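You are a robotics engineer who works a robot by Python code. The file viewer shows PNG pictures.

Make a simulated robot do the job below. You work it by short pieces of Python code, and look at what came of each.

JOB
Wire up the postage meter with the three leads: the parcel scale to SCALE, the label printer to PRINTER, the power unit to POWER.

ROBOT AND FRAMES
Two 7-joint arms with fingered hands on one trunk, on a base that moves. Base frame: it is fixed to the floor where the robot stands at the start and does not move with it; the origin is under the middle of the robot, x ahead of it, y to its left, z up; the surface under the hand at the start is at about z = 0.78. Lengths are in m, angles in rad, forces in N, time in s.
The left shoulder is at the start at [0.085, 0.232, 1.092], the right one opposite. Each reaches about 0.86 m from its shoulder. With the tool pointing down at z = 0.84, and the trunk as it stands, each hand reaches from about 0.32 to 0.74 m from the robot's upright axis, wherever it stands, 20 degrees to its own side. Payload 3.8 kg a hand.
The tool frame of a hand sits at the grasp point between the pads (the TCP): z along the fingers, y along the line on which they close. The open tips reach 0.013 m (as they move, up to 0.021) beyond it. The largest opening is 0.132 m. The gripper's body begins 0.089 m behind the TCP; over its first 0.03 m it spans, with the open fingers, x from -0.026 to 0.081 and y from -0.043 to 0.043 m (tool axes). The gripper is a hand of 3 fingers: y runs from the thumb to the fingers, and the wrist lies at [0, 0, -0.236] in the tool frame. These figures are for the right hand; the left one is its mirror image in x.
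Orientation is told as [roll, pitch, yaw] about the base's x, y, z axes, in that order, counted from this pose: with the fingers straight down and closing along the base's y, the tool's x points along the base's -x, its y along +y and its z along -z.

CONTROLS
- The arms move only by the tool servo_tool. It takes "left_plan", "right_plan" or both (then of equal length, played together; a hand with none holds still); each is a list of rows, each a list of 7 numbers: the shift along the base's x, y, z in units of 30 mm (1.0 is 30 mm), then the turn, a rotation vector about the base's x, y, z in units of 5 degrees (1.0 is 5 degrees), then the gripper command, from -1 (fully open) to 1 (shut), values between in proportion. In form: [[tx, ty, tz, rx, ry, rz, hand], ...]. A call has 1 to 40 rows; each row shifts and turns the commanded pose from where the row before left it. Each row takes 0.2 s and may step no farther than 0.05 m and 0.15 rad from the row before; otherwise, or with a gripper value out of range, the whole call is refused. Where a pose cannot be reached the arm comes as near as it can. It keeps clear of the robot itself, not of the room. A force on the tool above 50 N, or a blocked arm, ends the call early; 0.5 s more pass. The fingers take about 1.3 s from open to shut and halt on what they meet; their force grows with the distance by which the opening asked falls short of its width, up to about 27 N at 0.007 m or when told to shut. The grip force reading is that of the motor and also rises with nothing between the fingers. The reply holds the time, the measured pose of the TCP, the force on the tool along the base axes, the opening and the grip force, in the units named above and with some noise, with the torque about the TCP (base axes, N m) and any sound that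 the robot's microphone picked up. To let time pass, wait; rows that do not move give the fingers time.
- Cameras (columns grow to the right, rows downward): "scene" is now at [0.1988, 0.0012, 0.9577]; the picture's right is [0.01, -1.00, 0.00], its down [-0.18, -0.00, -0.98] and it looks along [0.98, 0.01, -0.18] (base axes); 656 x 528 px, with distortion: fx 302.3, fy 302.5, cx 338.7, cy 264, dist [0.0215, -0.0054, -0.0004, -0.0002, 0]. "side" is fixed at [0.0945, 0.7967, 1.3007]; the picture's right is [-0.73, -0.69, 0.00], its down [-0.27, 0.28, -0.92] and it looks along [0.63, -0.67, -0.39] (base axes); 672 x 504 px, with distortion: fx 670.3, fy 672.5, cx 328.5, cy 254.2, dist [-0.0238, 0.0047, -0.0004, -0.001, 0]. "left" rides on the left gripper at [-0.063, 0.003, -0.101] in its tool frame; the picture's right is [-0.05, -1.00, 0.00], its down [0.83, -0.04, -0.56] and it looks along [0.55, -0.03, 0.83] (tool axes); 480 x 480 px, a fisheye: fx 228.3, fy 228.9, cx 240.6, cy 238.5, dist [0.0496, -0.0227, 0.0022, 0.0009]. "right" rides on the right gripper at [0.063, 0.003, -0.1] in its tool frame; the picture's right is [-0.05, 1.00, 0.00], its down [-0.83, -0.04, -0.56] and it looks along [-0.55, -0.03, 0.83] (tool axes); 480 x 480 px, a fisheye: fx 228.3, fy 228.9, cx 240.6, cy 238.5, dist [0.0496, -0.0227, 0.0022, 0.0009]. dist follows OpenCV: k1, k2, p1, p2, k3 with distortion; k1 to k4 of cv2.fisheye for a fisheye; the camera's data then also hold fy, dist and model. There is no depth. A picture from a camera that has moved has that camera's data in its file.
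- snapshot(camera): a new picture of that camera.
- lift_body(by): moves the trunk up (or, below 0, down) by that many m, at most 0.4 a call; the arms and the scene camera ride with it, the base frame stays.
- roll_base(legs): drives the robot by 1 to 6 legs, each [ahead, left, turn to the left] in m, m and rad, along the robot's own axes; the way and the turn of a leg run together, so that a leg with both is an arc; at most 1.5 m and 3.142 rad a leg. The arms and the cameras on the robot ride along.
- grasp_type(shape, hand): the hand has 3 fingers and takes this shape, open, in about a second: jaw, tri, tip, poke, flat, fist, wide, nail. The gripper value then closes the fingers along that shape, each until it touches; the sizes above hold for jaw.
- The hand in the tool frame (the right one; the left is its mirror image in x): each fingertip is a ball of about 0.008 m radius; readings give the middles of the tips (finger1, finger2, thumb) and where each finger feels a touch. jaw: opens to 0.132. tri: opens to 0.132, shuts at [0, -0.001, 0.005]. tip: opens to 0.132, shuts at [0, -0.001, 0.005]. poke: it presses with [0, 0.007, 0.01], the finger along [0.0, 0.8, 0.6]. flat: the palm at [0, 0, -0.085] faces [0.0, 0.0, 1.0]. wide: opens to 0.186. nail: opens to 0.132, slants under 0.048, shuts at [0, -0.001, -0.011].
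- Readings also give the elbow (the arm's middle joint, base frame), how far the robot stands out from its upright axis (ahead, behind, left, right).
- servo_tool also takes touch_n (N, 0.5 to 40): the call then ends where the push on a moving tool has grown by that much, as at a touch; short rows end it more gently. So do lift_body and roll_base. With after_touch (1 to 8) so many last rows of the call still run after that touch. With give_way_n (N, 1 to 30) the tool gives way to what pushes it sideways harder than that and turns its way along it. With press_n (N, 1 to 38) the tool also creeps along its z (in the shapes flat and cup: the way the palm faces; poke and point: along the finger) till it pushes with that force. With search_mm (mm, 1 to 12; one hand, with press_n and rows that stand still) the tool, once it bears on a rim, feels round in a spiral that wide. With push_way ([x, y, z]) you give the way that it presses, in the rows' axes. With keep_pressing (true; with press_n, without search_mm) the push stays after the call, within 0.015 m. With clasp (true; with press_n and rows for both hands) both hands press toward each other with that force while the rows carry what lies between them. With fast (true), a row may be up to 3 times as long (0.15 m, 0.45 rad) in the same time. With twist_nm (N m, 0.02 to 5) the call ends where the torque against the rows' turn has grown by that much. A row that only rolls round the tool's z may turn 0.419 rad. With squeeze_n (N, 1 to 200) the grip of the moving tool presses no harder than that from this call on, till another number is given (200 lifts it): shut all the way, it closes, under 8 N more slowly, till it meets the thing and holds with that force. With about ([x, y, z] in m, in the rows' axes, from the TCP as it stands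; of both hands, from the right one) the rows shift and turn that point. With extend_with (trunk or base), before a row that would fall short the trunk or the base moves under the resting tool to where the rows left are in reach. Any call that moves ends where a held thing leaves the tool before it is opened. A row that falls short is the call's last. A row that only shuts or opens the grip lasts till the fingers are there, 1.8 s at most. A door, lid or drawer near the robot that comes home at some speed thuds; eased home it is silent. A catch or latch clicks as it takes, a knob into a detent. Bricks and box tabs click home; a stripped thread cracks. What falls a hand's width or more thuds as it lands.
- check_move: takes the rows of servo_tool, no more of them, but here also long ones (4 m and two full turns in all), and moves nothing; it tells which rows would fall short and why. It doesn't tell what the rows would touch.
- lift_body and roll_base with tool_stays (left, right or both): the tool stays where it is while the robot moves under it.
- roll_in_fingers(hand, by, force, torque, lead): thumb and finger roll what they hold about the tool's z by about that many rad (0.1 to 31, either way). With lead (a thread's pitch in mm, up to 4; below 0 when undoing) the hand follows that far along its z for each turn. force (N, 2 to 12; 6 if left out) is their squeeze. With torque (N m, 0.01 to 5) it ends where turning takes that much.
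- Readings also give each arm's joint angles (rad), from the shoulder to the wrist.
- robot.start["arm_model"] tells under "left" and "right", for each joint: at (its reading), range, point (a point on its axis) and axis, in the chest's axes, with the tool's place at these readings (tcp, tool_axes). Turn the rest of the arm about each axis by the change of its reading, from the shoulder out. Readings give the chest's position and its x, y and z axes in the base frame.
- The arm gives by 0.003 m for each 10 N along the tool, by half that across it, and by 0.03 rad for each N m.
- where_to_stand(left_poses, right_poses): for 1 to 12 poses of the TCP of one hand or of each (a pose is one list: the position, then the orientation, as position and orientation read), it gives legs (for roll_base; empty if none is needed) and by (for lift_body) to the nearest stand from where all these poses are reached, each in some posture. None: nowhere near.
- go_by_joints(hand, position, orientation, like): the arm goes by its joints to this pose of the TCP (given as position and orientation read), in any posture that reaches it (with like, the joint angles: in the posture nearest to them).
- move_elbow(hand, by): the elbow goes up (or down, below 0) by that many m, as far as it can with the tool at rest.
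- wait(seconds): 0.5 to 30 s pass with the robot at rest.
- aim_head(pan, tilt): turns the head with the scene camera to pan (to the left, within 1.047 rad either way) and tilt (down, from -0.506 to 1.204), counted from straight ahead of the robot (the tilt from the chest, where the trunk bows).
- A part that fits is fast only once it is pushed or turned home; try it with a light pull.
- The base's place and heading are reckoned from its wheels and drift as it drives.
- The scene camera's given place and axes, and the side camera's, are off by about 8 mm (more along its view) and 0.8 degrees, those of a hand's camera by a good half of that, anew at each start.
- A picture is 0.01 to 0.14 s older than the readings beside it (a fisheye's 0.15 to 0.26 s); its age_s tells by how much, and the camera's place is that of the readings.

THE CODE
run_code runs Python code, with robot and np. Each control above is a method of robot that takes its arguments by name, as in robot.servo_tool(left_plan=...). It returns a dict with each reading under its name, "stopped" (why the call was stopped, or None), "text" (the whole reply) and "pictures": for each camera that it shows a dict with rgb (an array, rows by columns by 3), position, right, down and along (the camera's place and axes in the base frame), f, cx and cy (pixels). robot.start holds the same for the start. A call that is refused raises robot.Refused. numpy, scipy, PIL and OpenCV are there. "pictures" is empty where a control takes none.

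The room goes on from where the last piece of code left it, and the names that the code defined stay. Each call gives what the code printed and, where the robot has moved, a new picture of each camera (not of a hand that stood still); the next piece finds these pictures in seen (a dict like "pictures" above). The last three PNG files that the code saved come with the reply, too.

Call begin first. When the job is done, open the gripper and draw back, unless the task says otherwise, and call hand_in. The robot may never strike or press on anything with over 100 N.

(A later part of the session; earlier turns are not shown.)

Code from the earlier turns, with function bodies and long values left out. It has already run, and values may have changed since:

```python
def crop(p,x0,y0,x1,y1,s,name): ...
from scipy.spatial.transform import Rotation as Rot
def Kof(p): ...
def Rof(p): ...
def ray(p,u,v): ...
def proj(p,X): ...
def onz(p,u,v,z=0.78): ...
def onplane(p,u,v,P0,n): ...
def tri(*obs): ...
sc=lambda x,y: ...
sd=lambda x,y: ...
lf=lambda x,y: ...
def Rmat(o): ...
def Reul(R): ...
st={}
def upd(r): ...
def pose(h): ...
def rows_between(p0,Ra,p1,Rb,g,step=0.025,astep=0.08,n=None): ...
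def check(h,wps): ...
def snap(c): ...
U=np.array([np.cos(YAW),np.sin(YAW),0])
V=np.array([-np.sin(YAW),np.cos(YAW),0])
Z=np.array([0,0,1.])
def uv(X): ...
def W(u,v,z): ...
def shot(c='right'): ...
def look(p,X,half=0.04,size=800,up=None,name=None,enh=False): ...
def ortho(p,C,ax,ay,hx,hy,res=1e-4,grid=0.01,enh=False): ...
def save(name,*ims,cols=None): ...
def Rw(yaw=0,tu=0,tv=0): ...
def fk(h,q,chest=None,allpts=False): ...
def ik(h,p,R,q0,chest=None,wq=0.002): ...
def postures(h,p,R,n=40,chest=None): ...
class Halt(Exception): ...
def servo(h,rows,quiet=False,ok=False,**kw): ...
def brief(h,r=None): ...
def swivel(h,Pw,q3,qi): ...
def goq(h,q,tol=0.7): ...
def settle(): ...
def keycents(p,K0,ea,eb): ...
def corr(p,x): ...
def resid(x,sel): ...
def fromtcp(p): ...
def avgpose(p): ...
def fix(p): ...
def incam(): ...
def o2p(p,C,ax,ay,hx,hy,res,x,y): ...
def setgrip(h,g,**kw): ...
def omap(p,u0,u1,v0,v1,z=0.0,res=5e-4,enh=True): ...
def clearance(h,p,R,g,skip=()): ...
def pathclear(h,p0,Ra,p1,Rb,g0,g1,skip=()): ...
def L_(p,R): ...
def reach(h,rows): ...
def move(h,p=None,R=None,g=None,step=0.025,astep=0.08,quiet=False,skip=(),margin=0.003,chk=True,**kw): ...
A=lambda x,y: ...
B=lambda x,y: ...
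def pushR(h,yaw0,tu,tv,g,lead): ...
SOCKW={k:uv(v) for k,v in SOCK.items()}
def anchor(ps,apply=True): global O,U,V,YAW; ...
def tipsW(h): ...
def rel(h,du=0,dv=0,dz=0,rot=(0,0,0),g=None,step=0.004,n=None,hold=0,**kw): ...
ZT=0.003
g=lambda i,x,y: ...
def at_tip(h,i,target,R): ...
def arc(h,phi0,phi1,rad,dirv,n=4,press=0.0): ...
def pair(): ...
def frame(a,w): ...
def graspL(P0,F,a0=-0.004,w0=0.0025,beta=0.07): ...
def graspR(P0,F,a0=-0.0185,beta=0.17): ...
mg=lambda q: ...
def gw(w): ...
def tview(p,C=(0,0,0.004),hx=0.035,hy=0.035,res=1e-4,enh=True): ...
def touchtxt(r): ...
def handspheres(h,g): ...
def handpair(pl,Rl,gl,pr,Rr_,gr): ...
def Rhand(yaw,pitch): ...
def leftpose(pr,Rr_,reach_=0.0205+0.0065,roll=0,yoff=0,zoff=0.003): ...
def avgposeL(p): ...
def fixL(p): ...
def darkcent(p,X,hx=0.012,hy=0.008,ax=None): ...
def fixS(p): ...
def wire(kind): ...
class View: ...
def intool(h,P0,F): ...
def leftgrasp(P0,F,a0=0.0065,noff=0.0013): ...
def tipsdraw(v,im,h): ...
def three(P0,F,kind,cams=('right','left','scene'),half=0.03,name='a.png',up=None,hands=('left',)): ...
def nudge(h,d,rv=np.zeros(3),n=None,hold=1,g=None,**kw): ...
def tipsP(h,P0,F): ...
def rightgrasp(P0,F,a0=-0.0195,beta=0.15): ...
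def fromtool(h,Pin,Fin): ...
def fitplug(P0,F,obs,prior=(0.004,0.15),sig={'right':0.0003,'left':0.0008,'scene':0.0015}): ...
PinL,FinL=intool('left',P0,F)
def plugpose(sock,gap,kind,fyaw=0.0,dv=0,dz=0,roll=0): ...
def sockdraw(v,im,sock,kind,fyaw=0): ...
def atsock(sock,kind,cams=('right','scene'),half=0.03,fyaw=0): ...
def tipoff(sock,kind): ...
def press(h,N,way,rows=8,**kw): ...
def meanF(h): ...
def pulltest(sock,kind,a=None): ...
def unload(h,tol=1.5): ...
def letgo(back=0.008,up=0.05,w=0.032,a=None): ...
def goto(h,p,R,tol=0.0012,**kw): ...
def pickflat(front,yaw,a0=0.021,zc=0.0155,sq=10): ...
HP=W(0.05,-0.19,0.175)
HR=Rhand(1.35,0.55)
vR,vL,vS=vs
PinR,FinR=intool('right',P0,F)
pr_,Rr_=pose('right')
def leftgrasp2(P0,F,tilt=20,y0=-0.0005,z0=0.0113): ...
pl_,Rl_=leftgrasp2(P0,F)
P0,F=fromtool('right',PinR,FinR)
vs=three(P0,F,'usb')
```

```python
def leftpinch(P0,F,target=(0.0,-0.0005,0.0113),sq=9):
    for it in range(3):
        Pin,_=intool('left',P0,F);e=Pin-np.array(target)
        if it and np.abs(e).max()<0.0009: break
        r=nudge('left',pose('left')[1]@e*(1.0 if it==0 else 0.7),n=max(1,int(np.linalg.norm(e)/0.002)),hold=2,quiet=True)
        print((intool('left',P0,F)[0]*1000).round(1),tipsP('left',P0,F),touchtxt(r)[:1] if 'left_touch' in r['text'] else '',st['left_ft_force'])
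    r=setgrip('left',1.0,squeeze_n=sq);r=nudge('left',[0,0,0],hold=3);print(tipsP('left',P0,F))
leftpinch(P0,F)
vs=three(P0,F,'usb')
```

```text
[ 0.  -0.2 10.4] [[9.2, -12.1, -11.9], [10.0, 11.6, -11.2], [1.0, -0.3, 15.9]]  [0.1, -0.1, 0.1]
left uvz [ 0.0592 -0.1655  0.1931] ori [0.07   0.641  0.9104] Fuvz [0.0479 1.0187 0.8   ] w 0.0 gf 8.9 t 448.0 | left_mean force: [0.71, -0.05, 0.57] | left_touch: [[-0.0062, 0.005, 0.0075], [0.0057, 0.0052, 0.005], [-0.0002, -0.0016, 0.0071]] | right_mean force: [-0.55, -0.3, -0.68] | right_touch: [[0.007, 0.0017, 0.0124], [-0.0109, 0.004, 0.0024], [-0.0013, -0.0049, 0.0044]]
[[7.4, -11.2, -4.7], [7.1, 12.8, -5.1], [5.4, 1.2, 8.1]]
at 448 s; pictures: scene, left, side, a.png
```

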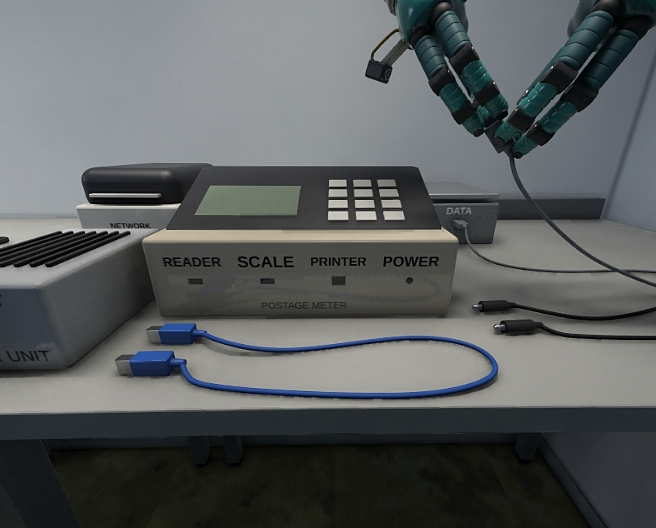

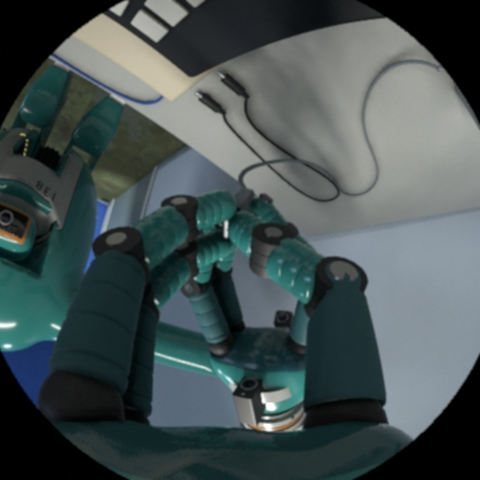

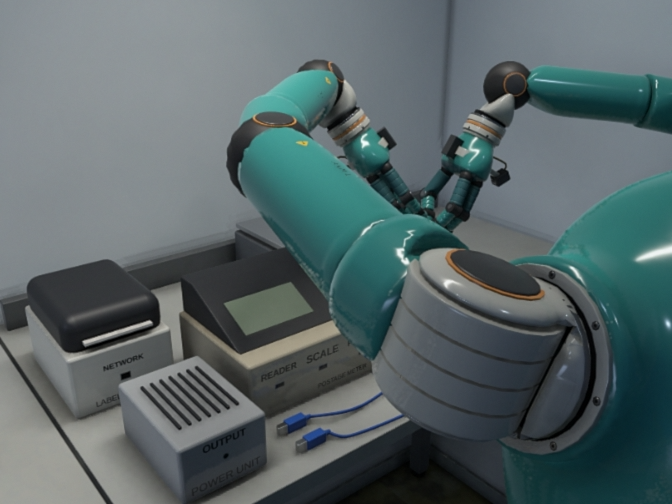

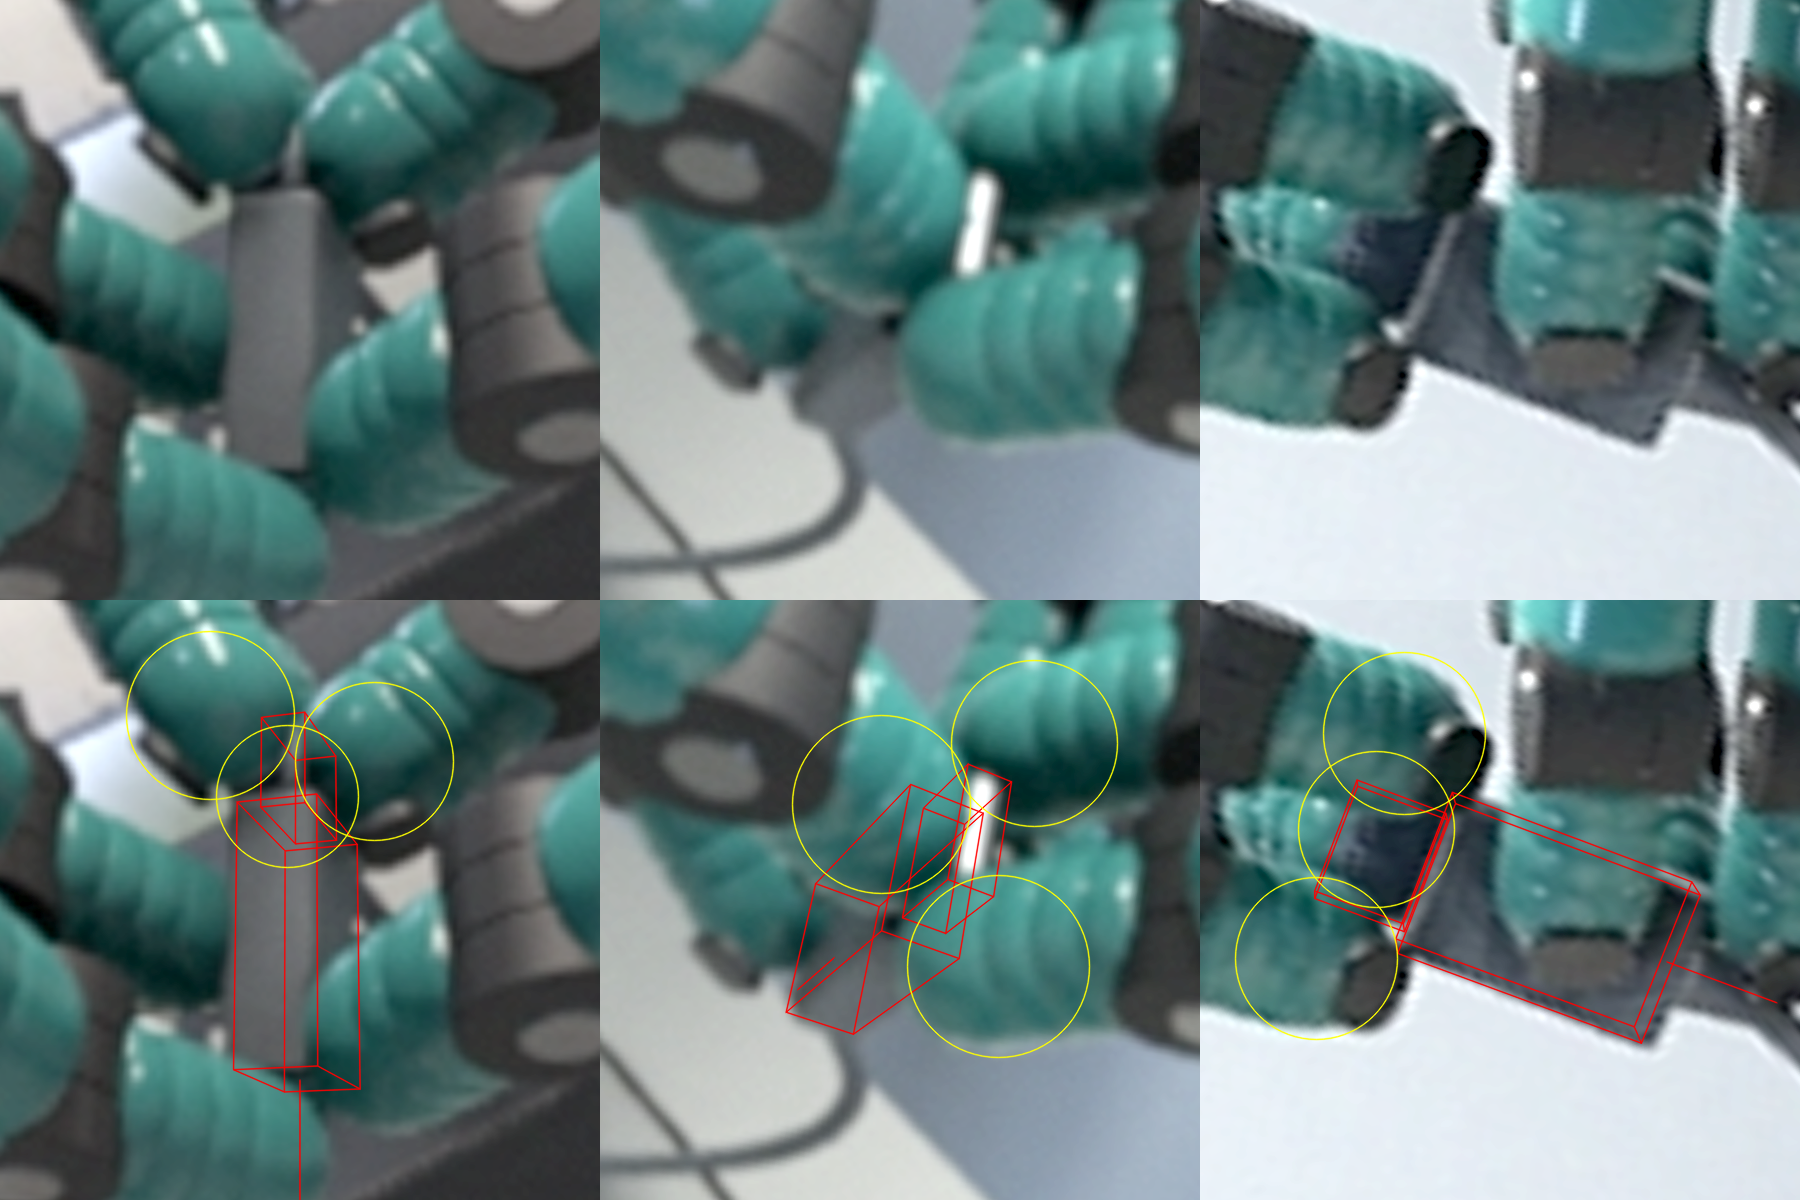

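```python
def release_right(widths=(0.013,0.02,0.028,0.036)):
    for w_ in widths:
        r=servo('right',[[0,0,0,0,0,0,gw(w_)]]*4,quiet=True)
        print(w_,touchtxt(r),st['left_finger_force'])
        if 'left_touch' not in r['text']: raise Halt('left lost it')
def rollflat(P0,PinL,FinL,yaw=1.35,pitch=0.15):
    setgrip('right',gw(0.05))
    pr_,Rr_=pose('right')
    r=nudge('right',-Rr_[:,2]*0.05+Rr_[:,0]*0.015,n=6,quiet=True)
    Rt=Rhand(yaw,pitch);Ft=frame(-Rt[:,0],Rt[:,1])
    Rl2=Ft@FinL.T;pl2=P0-Rl2@PinL
    pa_,Ra_=pose('left');rv=Rot.from_matrix(Rl2@Ra_.T).as_rotvec()
    c=min(handpair(pa_+(pl2-pa_)*s,Rot.from_rotvec(rv*s).as_matrix()@Ra_,0.97,*pose('right'),gw(0.05)) for s in np.linspace(0,1,9));print('pair',c)
    if c<0.005: raise Halt('hands too near')
    r=move('left',pl2,Rl2,astep=0.07);settle()
    return fromtool('left',PinL,FinL)
PinL,FinL=intool('left',P0,F)
release_right()
P0,F=rollflat(P0,PinL,FinL)
vs=three(P0,F,'usb',hands=())
```

```text
0.013 ['left_touch: [[-0.0067, 0.0053, 0.0065], [0.0063, 0.0048, 0.0044], [-0.0002, -0.0009, 0.0053]]'] 9.1
0.02 ['left_touch: [[-0.0066, 0.0054, 0.0073], [0.0061, 0.0052, 0.0046], [-0.0006, -0.0009, 0.0061]]'] 8.7
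0.028 ['left_touch: [[-0.0058, 0.0049, 0.0068], [0.0065, 0.0046, 0.0053], [0.0, -0.0009, 0.0053]]'] 9.2
0.036 ['left_touch: [[-0.0055, 0.0053, 0.0067], [0.006, 0.0046, 0.0052], [0.0001, -0.0009, 0.0059]]'] 8.6
pair 0.03420177327250749
left uvz [ 0.0556 -0.1611  0.1907] ori [-1.079  -0.002  -0.2136] Fuvz [ 0.6382 -0.2067 -0.3   ] w 0.0 gf 8.8 t 460.6 | left_touch: [[-0.0055, 0.0039, 0.0086], [0.0062, 0.0045, 0.0047], [-0.0001, -0.0016, 0.0059]]
at 461 s; pictures: scene, right, left, side, a.png
```

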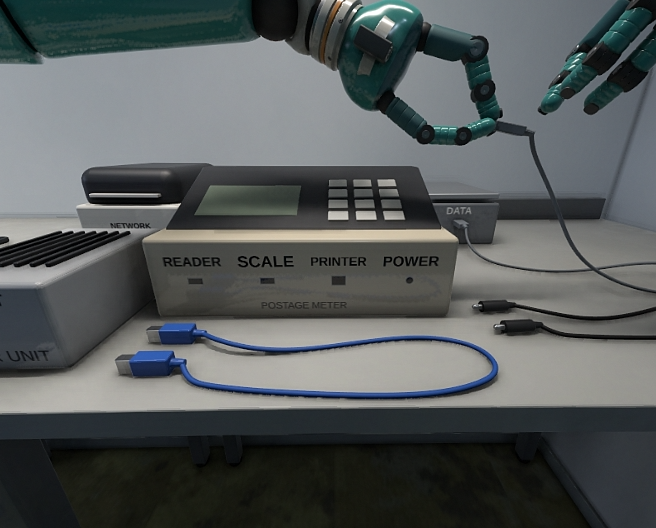

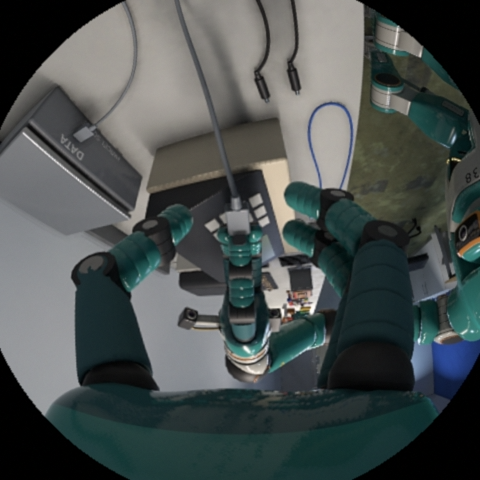

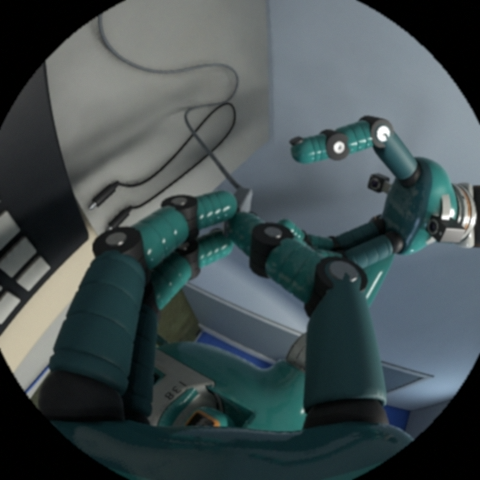

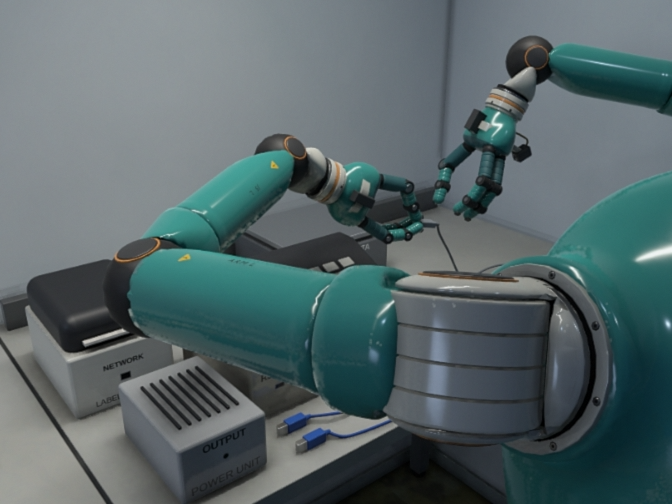

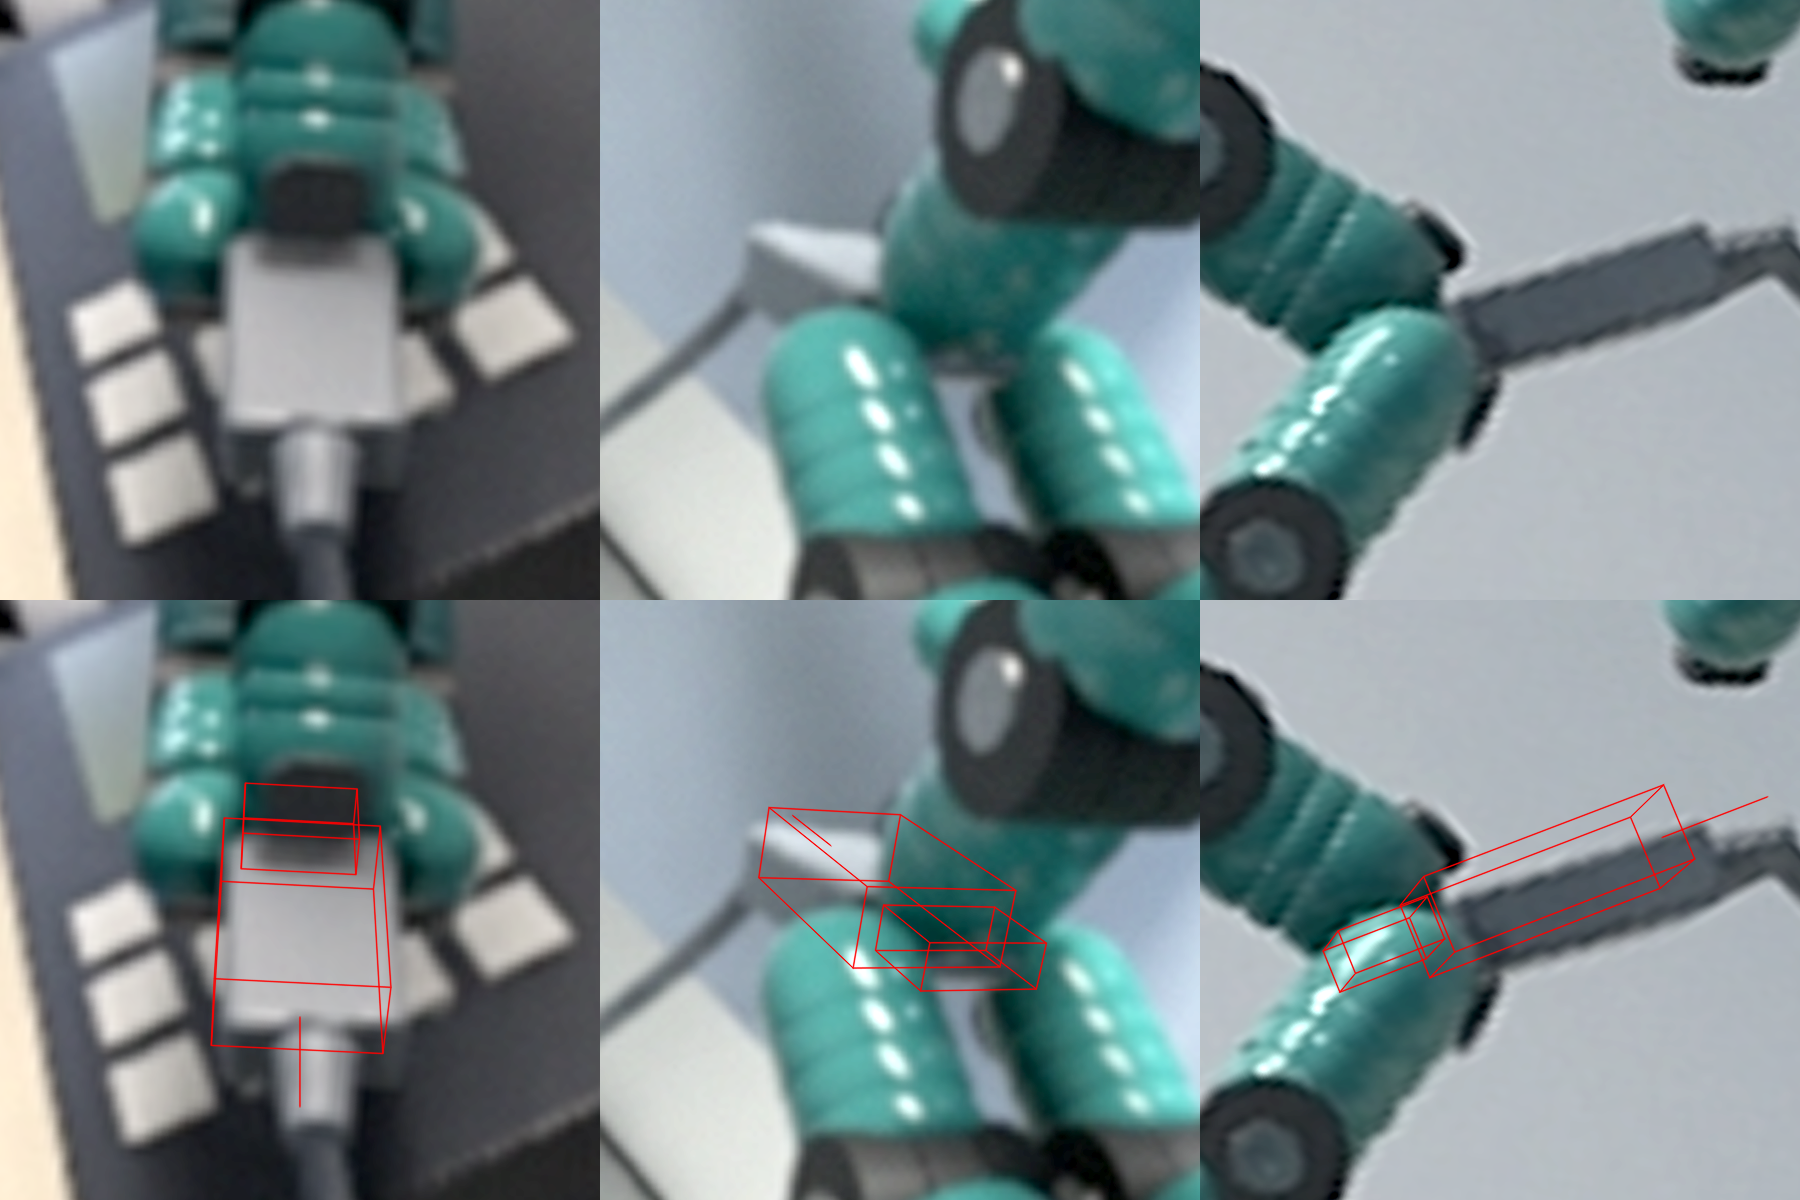

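```python
vR,vL,vS=vs
P0,F=fitplug(P0,F,[(vR,(0,8,4),(230,238)),(vR,(0,-8,4),(390,240)),(vR,(-26,8,4),(226,428)),(vR,(-26,-8,4),(404,424)),(vR,(-26,-8,-4),(398,488)),(vR,(-38,0,0),(315,528)),
  (vS,(-26,8,4),(503,224)),(vS,(-26,8,-4),(522,290)),(vS,(0,8,4),(258,302)),(vS,(0,8,-4),(282,372)),(vS,(-38,0,0),(592,248)),(vL,(-26,-8,4),(150,243)),(vL,(-26,-8,-4),(146,305))])
PinL,FinL=intool('left',P0,F)
def rightapproach(a0=-0.020,beta=0.12,w=0.03):
    P0,F=fromtool('left',PinL,FinL)
    pg,Rg=rightgrasp(P0,F,a0=a0,beta=beta)
    setgrip('right',gw(w))
    r=move('right',pg-Rg[:,2]*0.025+Rg[:,0]*0.005,Rg,step=0.01,quiet=True)
    r=goto('right',pg,Rg,step=0.003,chk=False,tol=0.001)
    P0,F=fromtool('left',PinL,FinL);print(tipsP('right',P0,F));return P0,F
P0,F=rightapproach()
vs=three(P0,F,'usb',hands=('right',))
```

```text
fit shift [-1.1 -0.8 -1.6] turn a,w,n [-0.5 -4.2  1.5] view offs [ 0.  -0.1  1.2  0.8  0.3  0.3] res mm [ 0.1  0.1 -0.3  0.4  0.2 -0.9 -0.1 -0.  -0.2 -0.4  0.2  2.3 -0.4  0.   0.3  1.  -0.3 -0.6 -0.2  0.2  0.8 -0.3  0.2 -0.6 -0.3  0.3]
right uvz [ 0.0494 -0.1928  0.1849] ori [-0.009  -0.346   1.3824] Fuvz [-0.761  -0.3176  0.4   ] w 0.0293 gf 0.0 t 467.2 | left_mean force: [0.25, -0.06, -0.08] | left_touch: [[-0.0059, 0.0034, 0.0069], [0.0063, 0.0048, 0.0067], [0.0, -0.0015, 0.0069]] | right_mean force: [0.15, -0.19, -0.4]
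[[-33.1, 23.6, -0.8], [-9.8, 24.1, 1.9], [-20.8, -22.4, 2.0]]
at 467 s; pictures: scene, right, side, a.png
```

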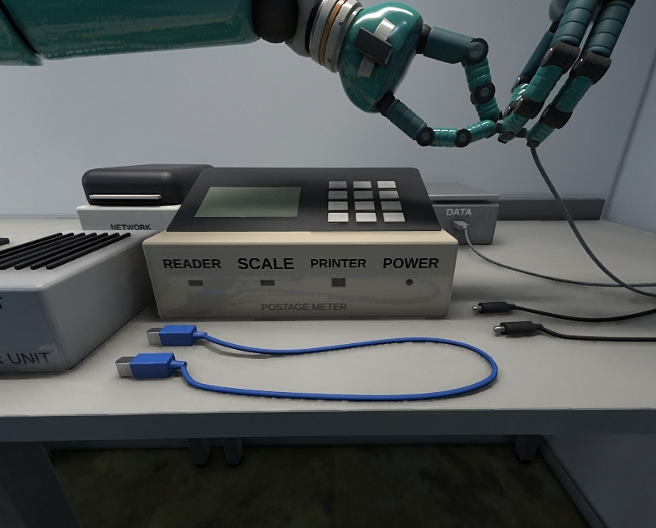

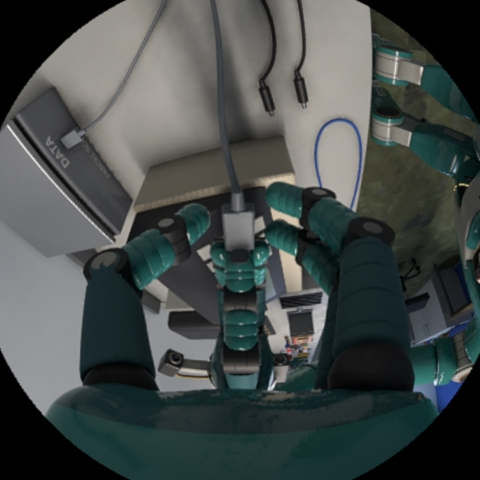

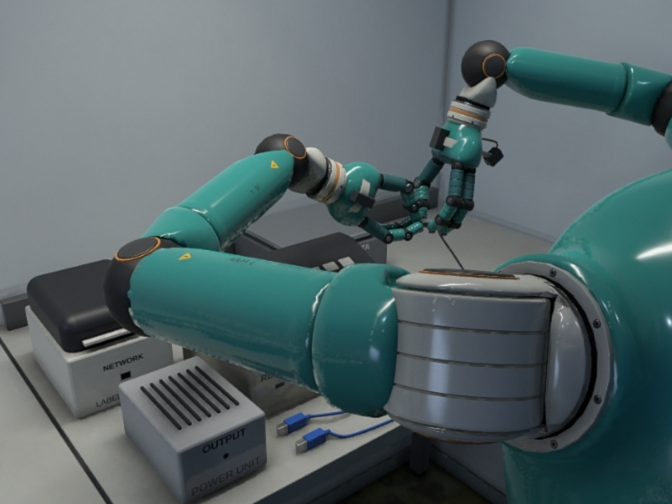

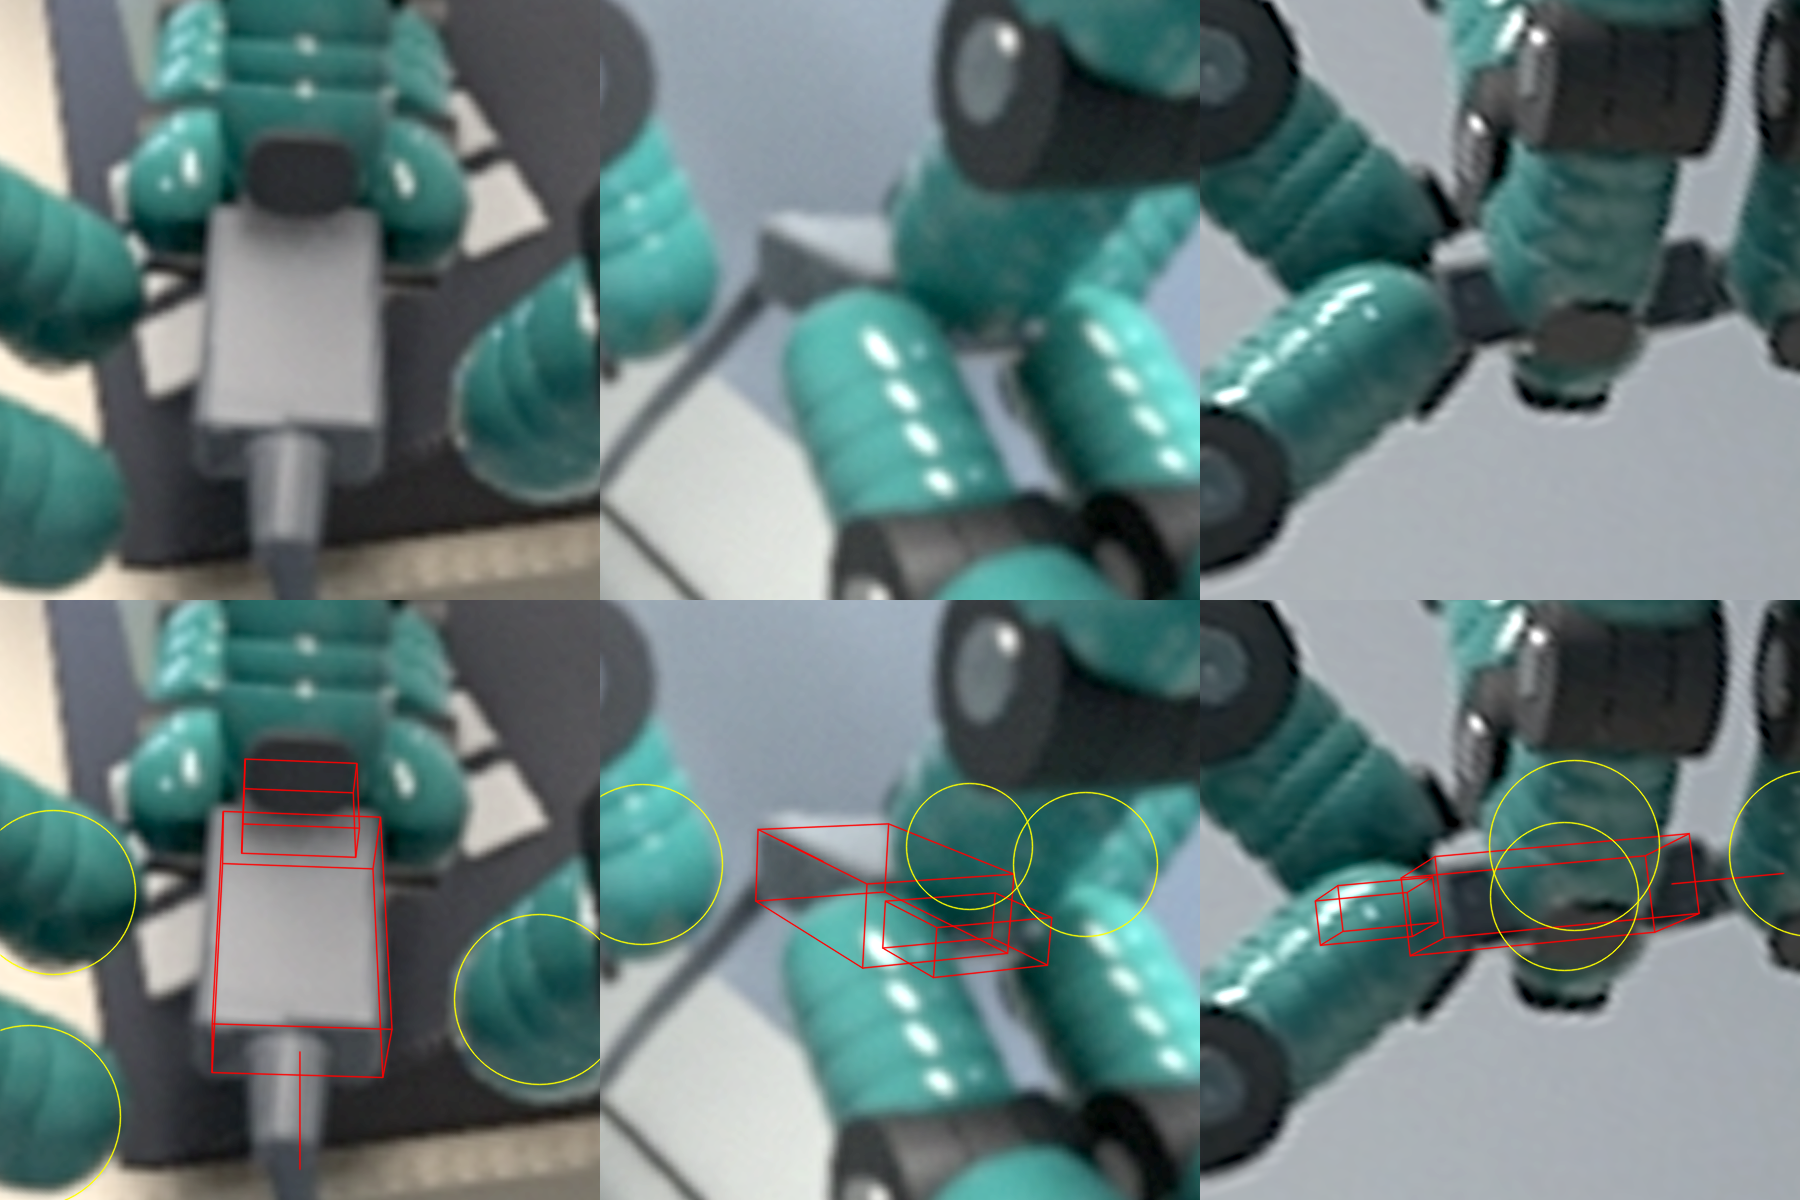

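```python
def takeover(P0,F,kind,wl=0.014,sq=20):
    r=setgrip('right',1.0,squeeze_n=7);r=nudge('right',[0,0,0],hold=4);print(tipsP('right',P0,F))
    if 'right_touch' not in r['text'] or st['right_finger_force']<3: raise Halt('no grip')
    r=servo('left',[[0,0,0,0,0,0,gw(wl)]]*4,quiet=True)
    r=nudge('left',-pose('left')[1][:,2]*0.045,n=6,quiet=True)
    r=setgrip('right',1.0,squeeze_n=sq);r=nudge('right',[0,0,0],hold=3);print(tipsP('right',P0,F),st['right_fingertips'])
    return three(P0,F,kind,hands=())
vs=takeover(P0,F,'usb')
```

```text
right uvz [ 0.0492 -0.1927  0.1847] ori [-0.009  -0.346   1.3824] Fuvz [-0.3595 -0.9648 -0.6   ] w 0.0101 gf 5.4 t 469.7 | left_mean force: [0.92, 0.4, -0.03] | left_touch: [[-0.0058, 0.0039, 0.0067], [0.0064, 0.0052, 0.0052], [0.0006, -0.0016, 0.0064]] | right_mean force: [-1.01, -0.1, 0.23] | right_touch: [[0.0062, 0.0095, 0.0057], [-0.0113, 0.0086, 0.0057], [-0.001, -0.0079, 0.005]]
[[-32.7, 12.5, -1.6], [-8.5, 16.4, 0.6], [-21.3, -13.5, 1.9]]
right uvz [ 0.0494 -0.1926  0.1847] ori [-0.009  -0.346   1.3824] Fuvz [-0.3655 -0.2577  0.2   ] w 0.0102 gf 19.6 t 474.7 | left_mean force: [0.04, 0.04, 0.01] | right_mean force: [0.07, -0.1, 0.07] | right_touch: [[0.0105, 0.0069, 0.0043], [-0.0105, 0.0095, 0.0053], [0.0002, -0.0069, 0.0047]]
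[[-32.2, 11.9, -1.3], [-8.6, 15.2, 1.7], [-20.5, -12.3, 2.6]] [[0.0114, 0.0109, 0.0053], [-0.0124, 0.0142, 0.0052], [-0.0006, -0.0133, 0.0029]]
at 475 s; pictures: scene, right, left, side, a.png
```

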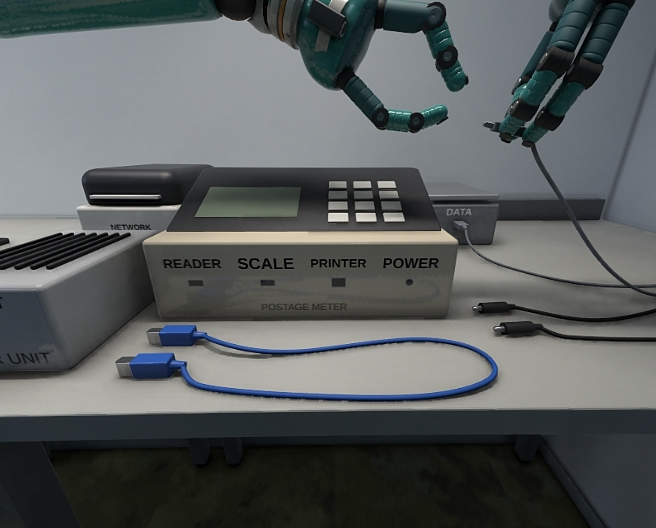

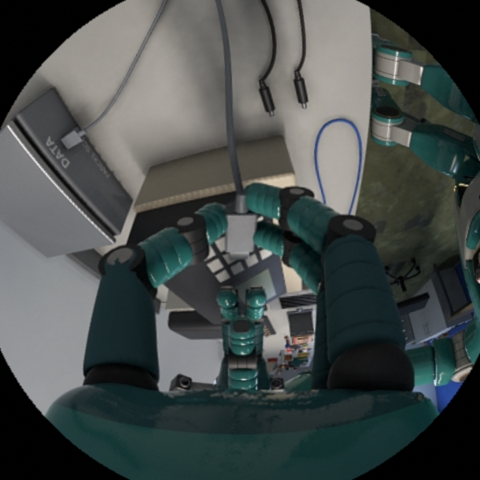

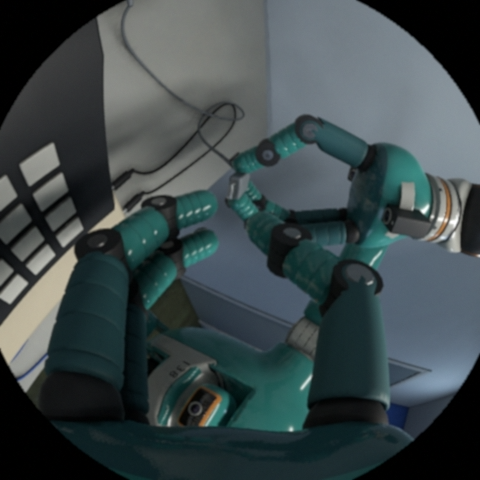

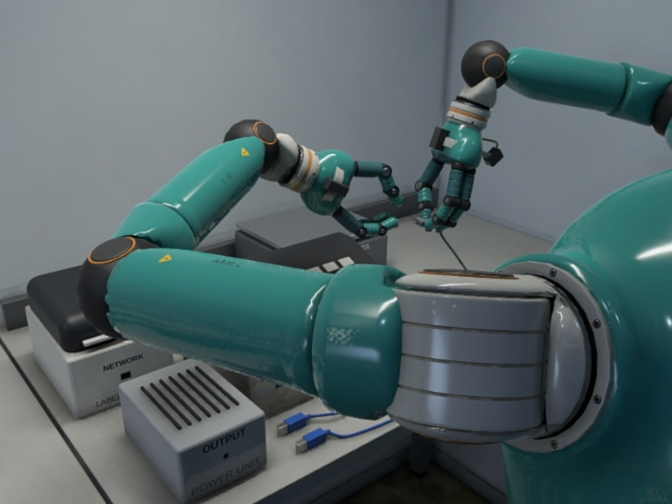

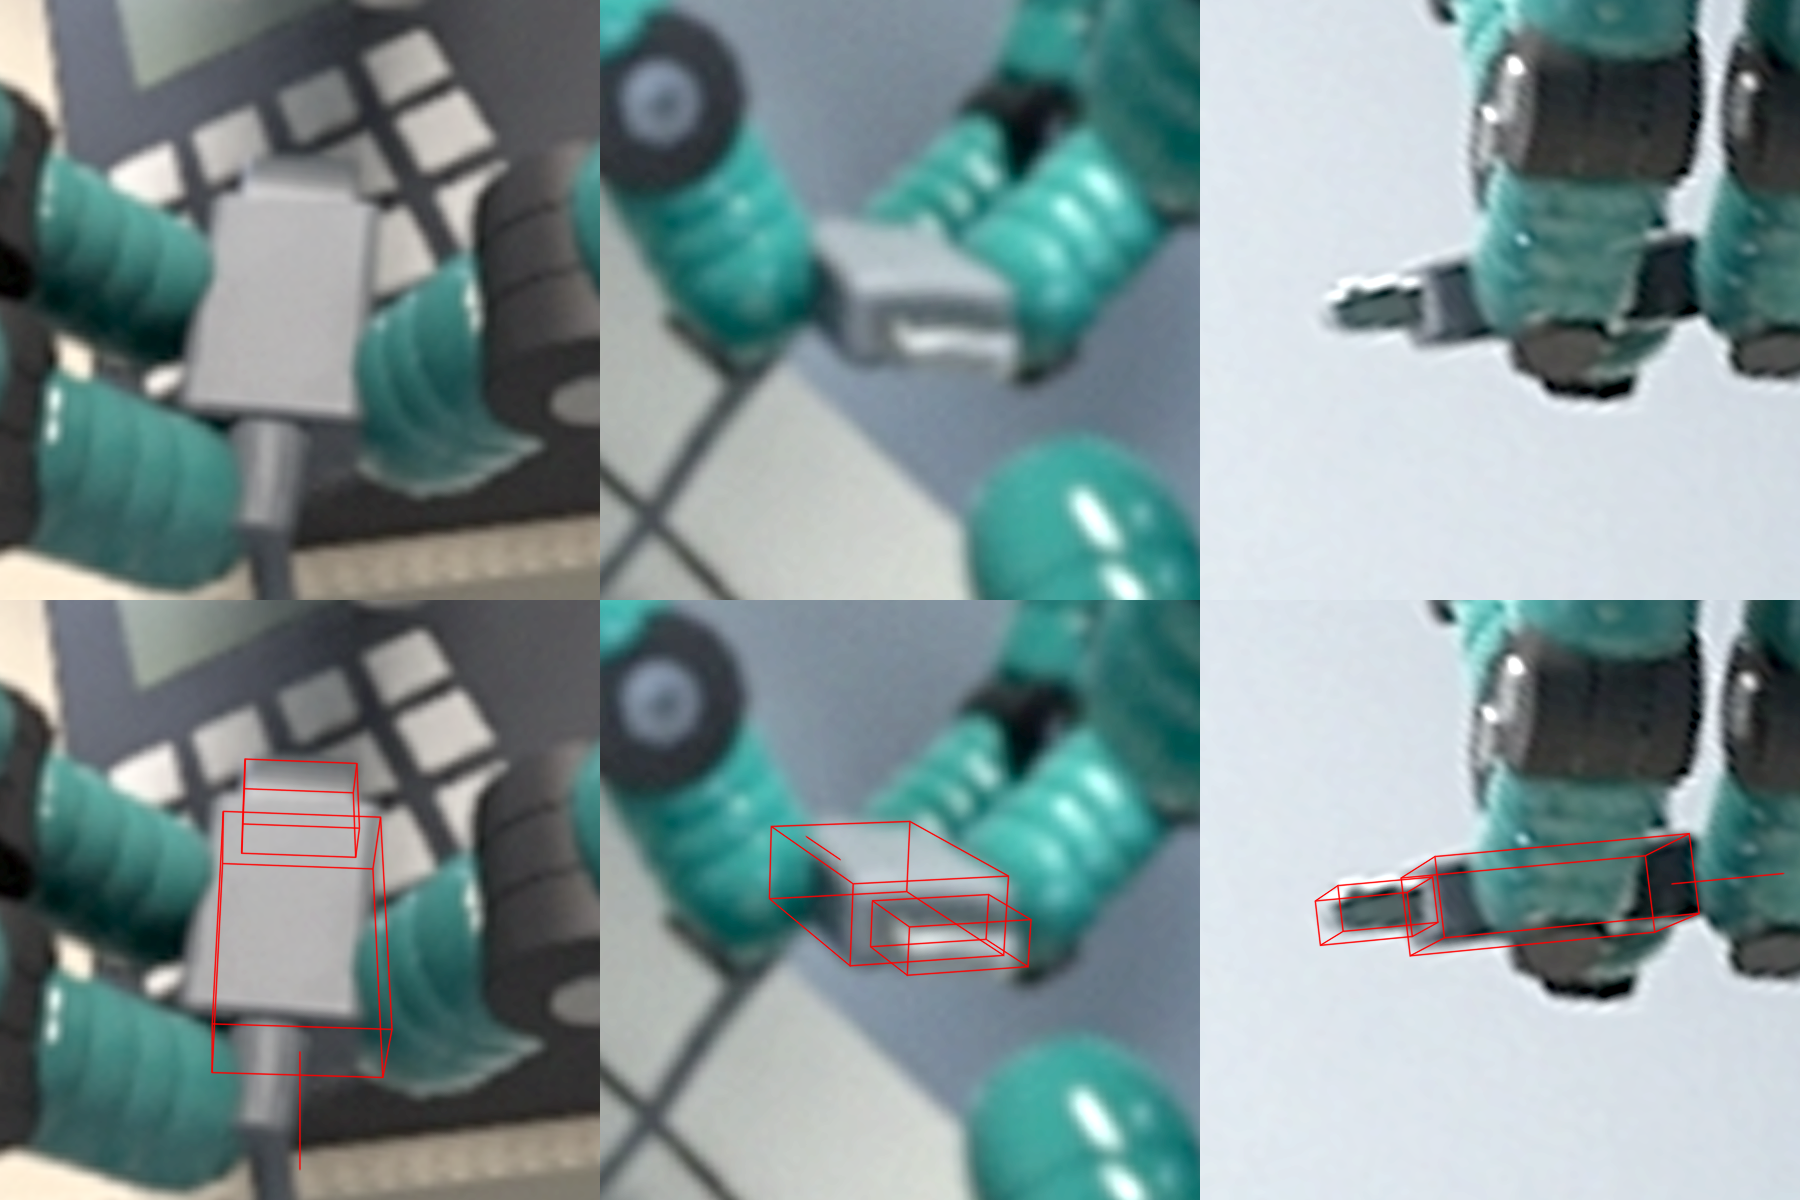

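```python
vR,vL,vS=vs
P0,F=fitplug(P0,F,[(vR,(0,8,4),(218,194)),(vR,(0,-8,4),(378,207)),(vR,(-26,8,4),(186,404)),(vR,(-26,-8,4),(360,416)),(vR,(9.5,6,1),(250,158)),(vR,(9.5,-6,1),(360,165)),
 (vL,(0,-8,4),(258,292)),(vL,(0,8,4),(412,298)),(vL,(0,-8,-4),(252,360)),(vL,(9.5,-6,0.7),(297,338)),(vL,(9.5,6,0.7),(412,352)),(vL,(-26,8,4),(338,226)),
 (vS,(0,8,4),(240,272)),(vS,(0,8,-4),(248,342)),(vS,(9.5,6,0),(135,312)),(vS,(-26,8,4),(495,236)),(vS,(-26,8,-4),(502,312))],prior=(0.005,0.3))
PinR,FinR=intool('right',P0,F);print(PinR,FinR)
r=move('left',W(0.08,0.05,0.28),Rw(-0.1,-0.8,0),quiet=True)
r=move('left',W(0.05,0.33,0.30),Rw(0,-0.2,0))
pi_,Ri_=plugpose(SOCKW['scale'],0.015,'usb');print(uv(pi_),Reul(Ri_),clearance('right',*plugpose(SOCKW['scale'],-0.0085,'usb'),0.8))
r=move('right',W(-0.045,-0.15,0.15),Rw(1.0,0,-0.1),step=0.015)
r=move('right',W(-0.05,0.0,0.11),Rw(0.4,0,-0.1),step=0.015)
r=move('right',pi_+Z*0.025-U*0.005,Ri_,step=0.012)
r=goto('right',pi_,Ri_,step=0.006)
vs=atsock(SOCKW['scale'],'usb')
```

```text
fit shift [ 1.  -0.   0.2] turn a,w,n [-4.5  1.  -5.3] view offs [-0.1 -0.2 -0.3  0.5  1.7  0. ] res mm [ 0.2  0.6 -0.2  0.  -0.4  0.   0.1 -0.1  0.2  0.1  0.2 -0.1 -0.3 -1.1  0.3 -0.8 -0.7  0.3  0.2  0.6  1.3 -0.2 -0.2  0.4 -0.6 -0.9 -0.4  0.2  0.5  0.3 -0.
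 -0.3  0.3  0.2]
[-0.0217 -0.0011  0.0079] [[-0.9865 -0.0845 -0.1404]
 [-0.0959  0.9924  0.0765]
 [ 0.1329  0.0889 -0.9871]]
left uvz [0.0515 0.3315 0.3   ] ori [-0.2     0.007  -0.0036] Fuvz [-1.3602  0.2995  0.5   ] w 0.0149 gf 0.0 t 479.7 | right_touch: [[0.0095, 0.0069, 0.0035], [-0.0108, 0.0094, 0.0048], [0.0001, -0.0069, 0.0036]]
[-0.0413  0.0485  0.0468] [ 0.0773 -0.1409 -0.0649] (np.float64(0.004228892643855923), 'meter', array([-0.012,  0.015,  0.004]))
right uvz [-0.044  -0.1478  0.1511] ori [-0.087  -0.054   0.9984] Fuvz [-0.9737 -0.2487  0.    ] w 0.0102 gf 19.9 t 481.8 | right_touch: [[0.0097, 0.0055, 0.0045], [-0.0099, 0.0082, 0.0052], [0.0005, -0.0074, 0.0039]]
right uvz [-0.0516 -0.0016  0.1118] ori [-0.04   -0.093   0.4004] Fuvz [ 0.9348 -0.1617  0.8   ] w 0.0102 gf 20.1 t 484.4 | right_touch: [[0.01, 0.0068, 0.0043], [-0.0113, 0.0083, 0.0048], [0.0001, -0.0063, 0.0038]]
right uvz [-0.0456  0.0491  0.0705] ori [ 0.079  -0.142   0.0854] Fuvz [ 0.1139 -0.0839  0.1   ] w 0.0102 gf 19.8 t 486.1 | right_touch: [[0.0102, 0.0053, 0.0037], [-0.011, 0.0088, 0.0056], [0.0, -0.0071, 0.0048]]
right uvz [-0.0421  0.048   0.0474] ori [ 0.081  -0.141   0.0864] Fuvz [ 0.5993 -0.6172 -0.4   ] w 0.0102 gf 20.1 t 488.0 | right_touch: [[0.0089, 0.0062, 0.0043], [-0.0108, 0.0083, 0.0055], [-0.0002, -0.0066, 0.0037]]
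tip - socket (u,v,z) mm [-15.8  -0.4   0.6]
at 488 s; pictures: scene, right, left, side, a.png
```

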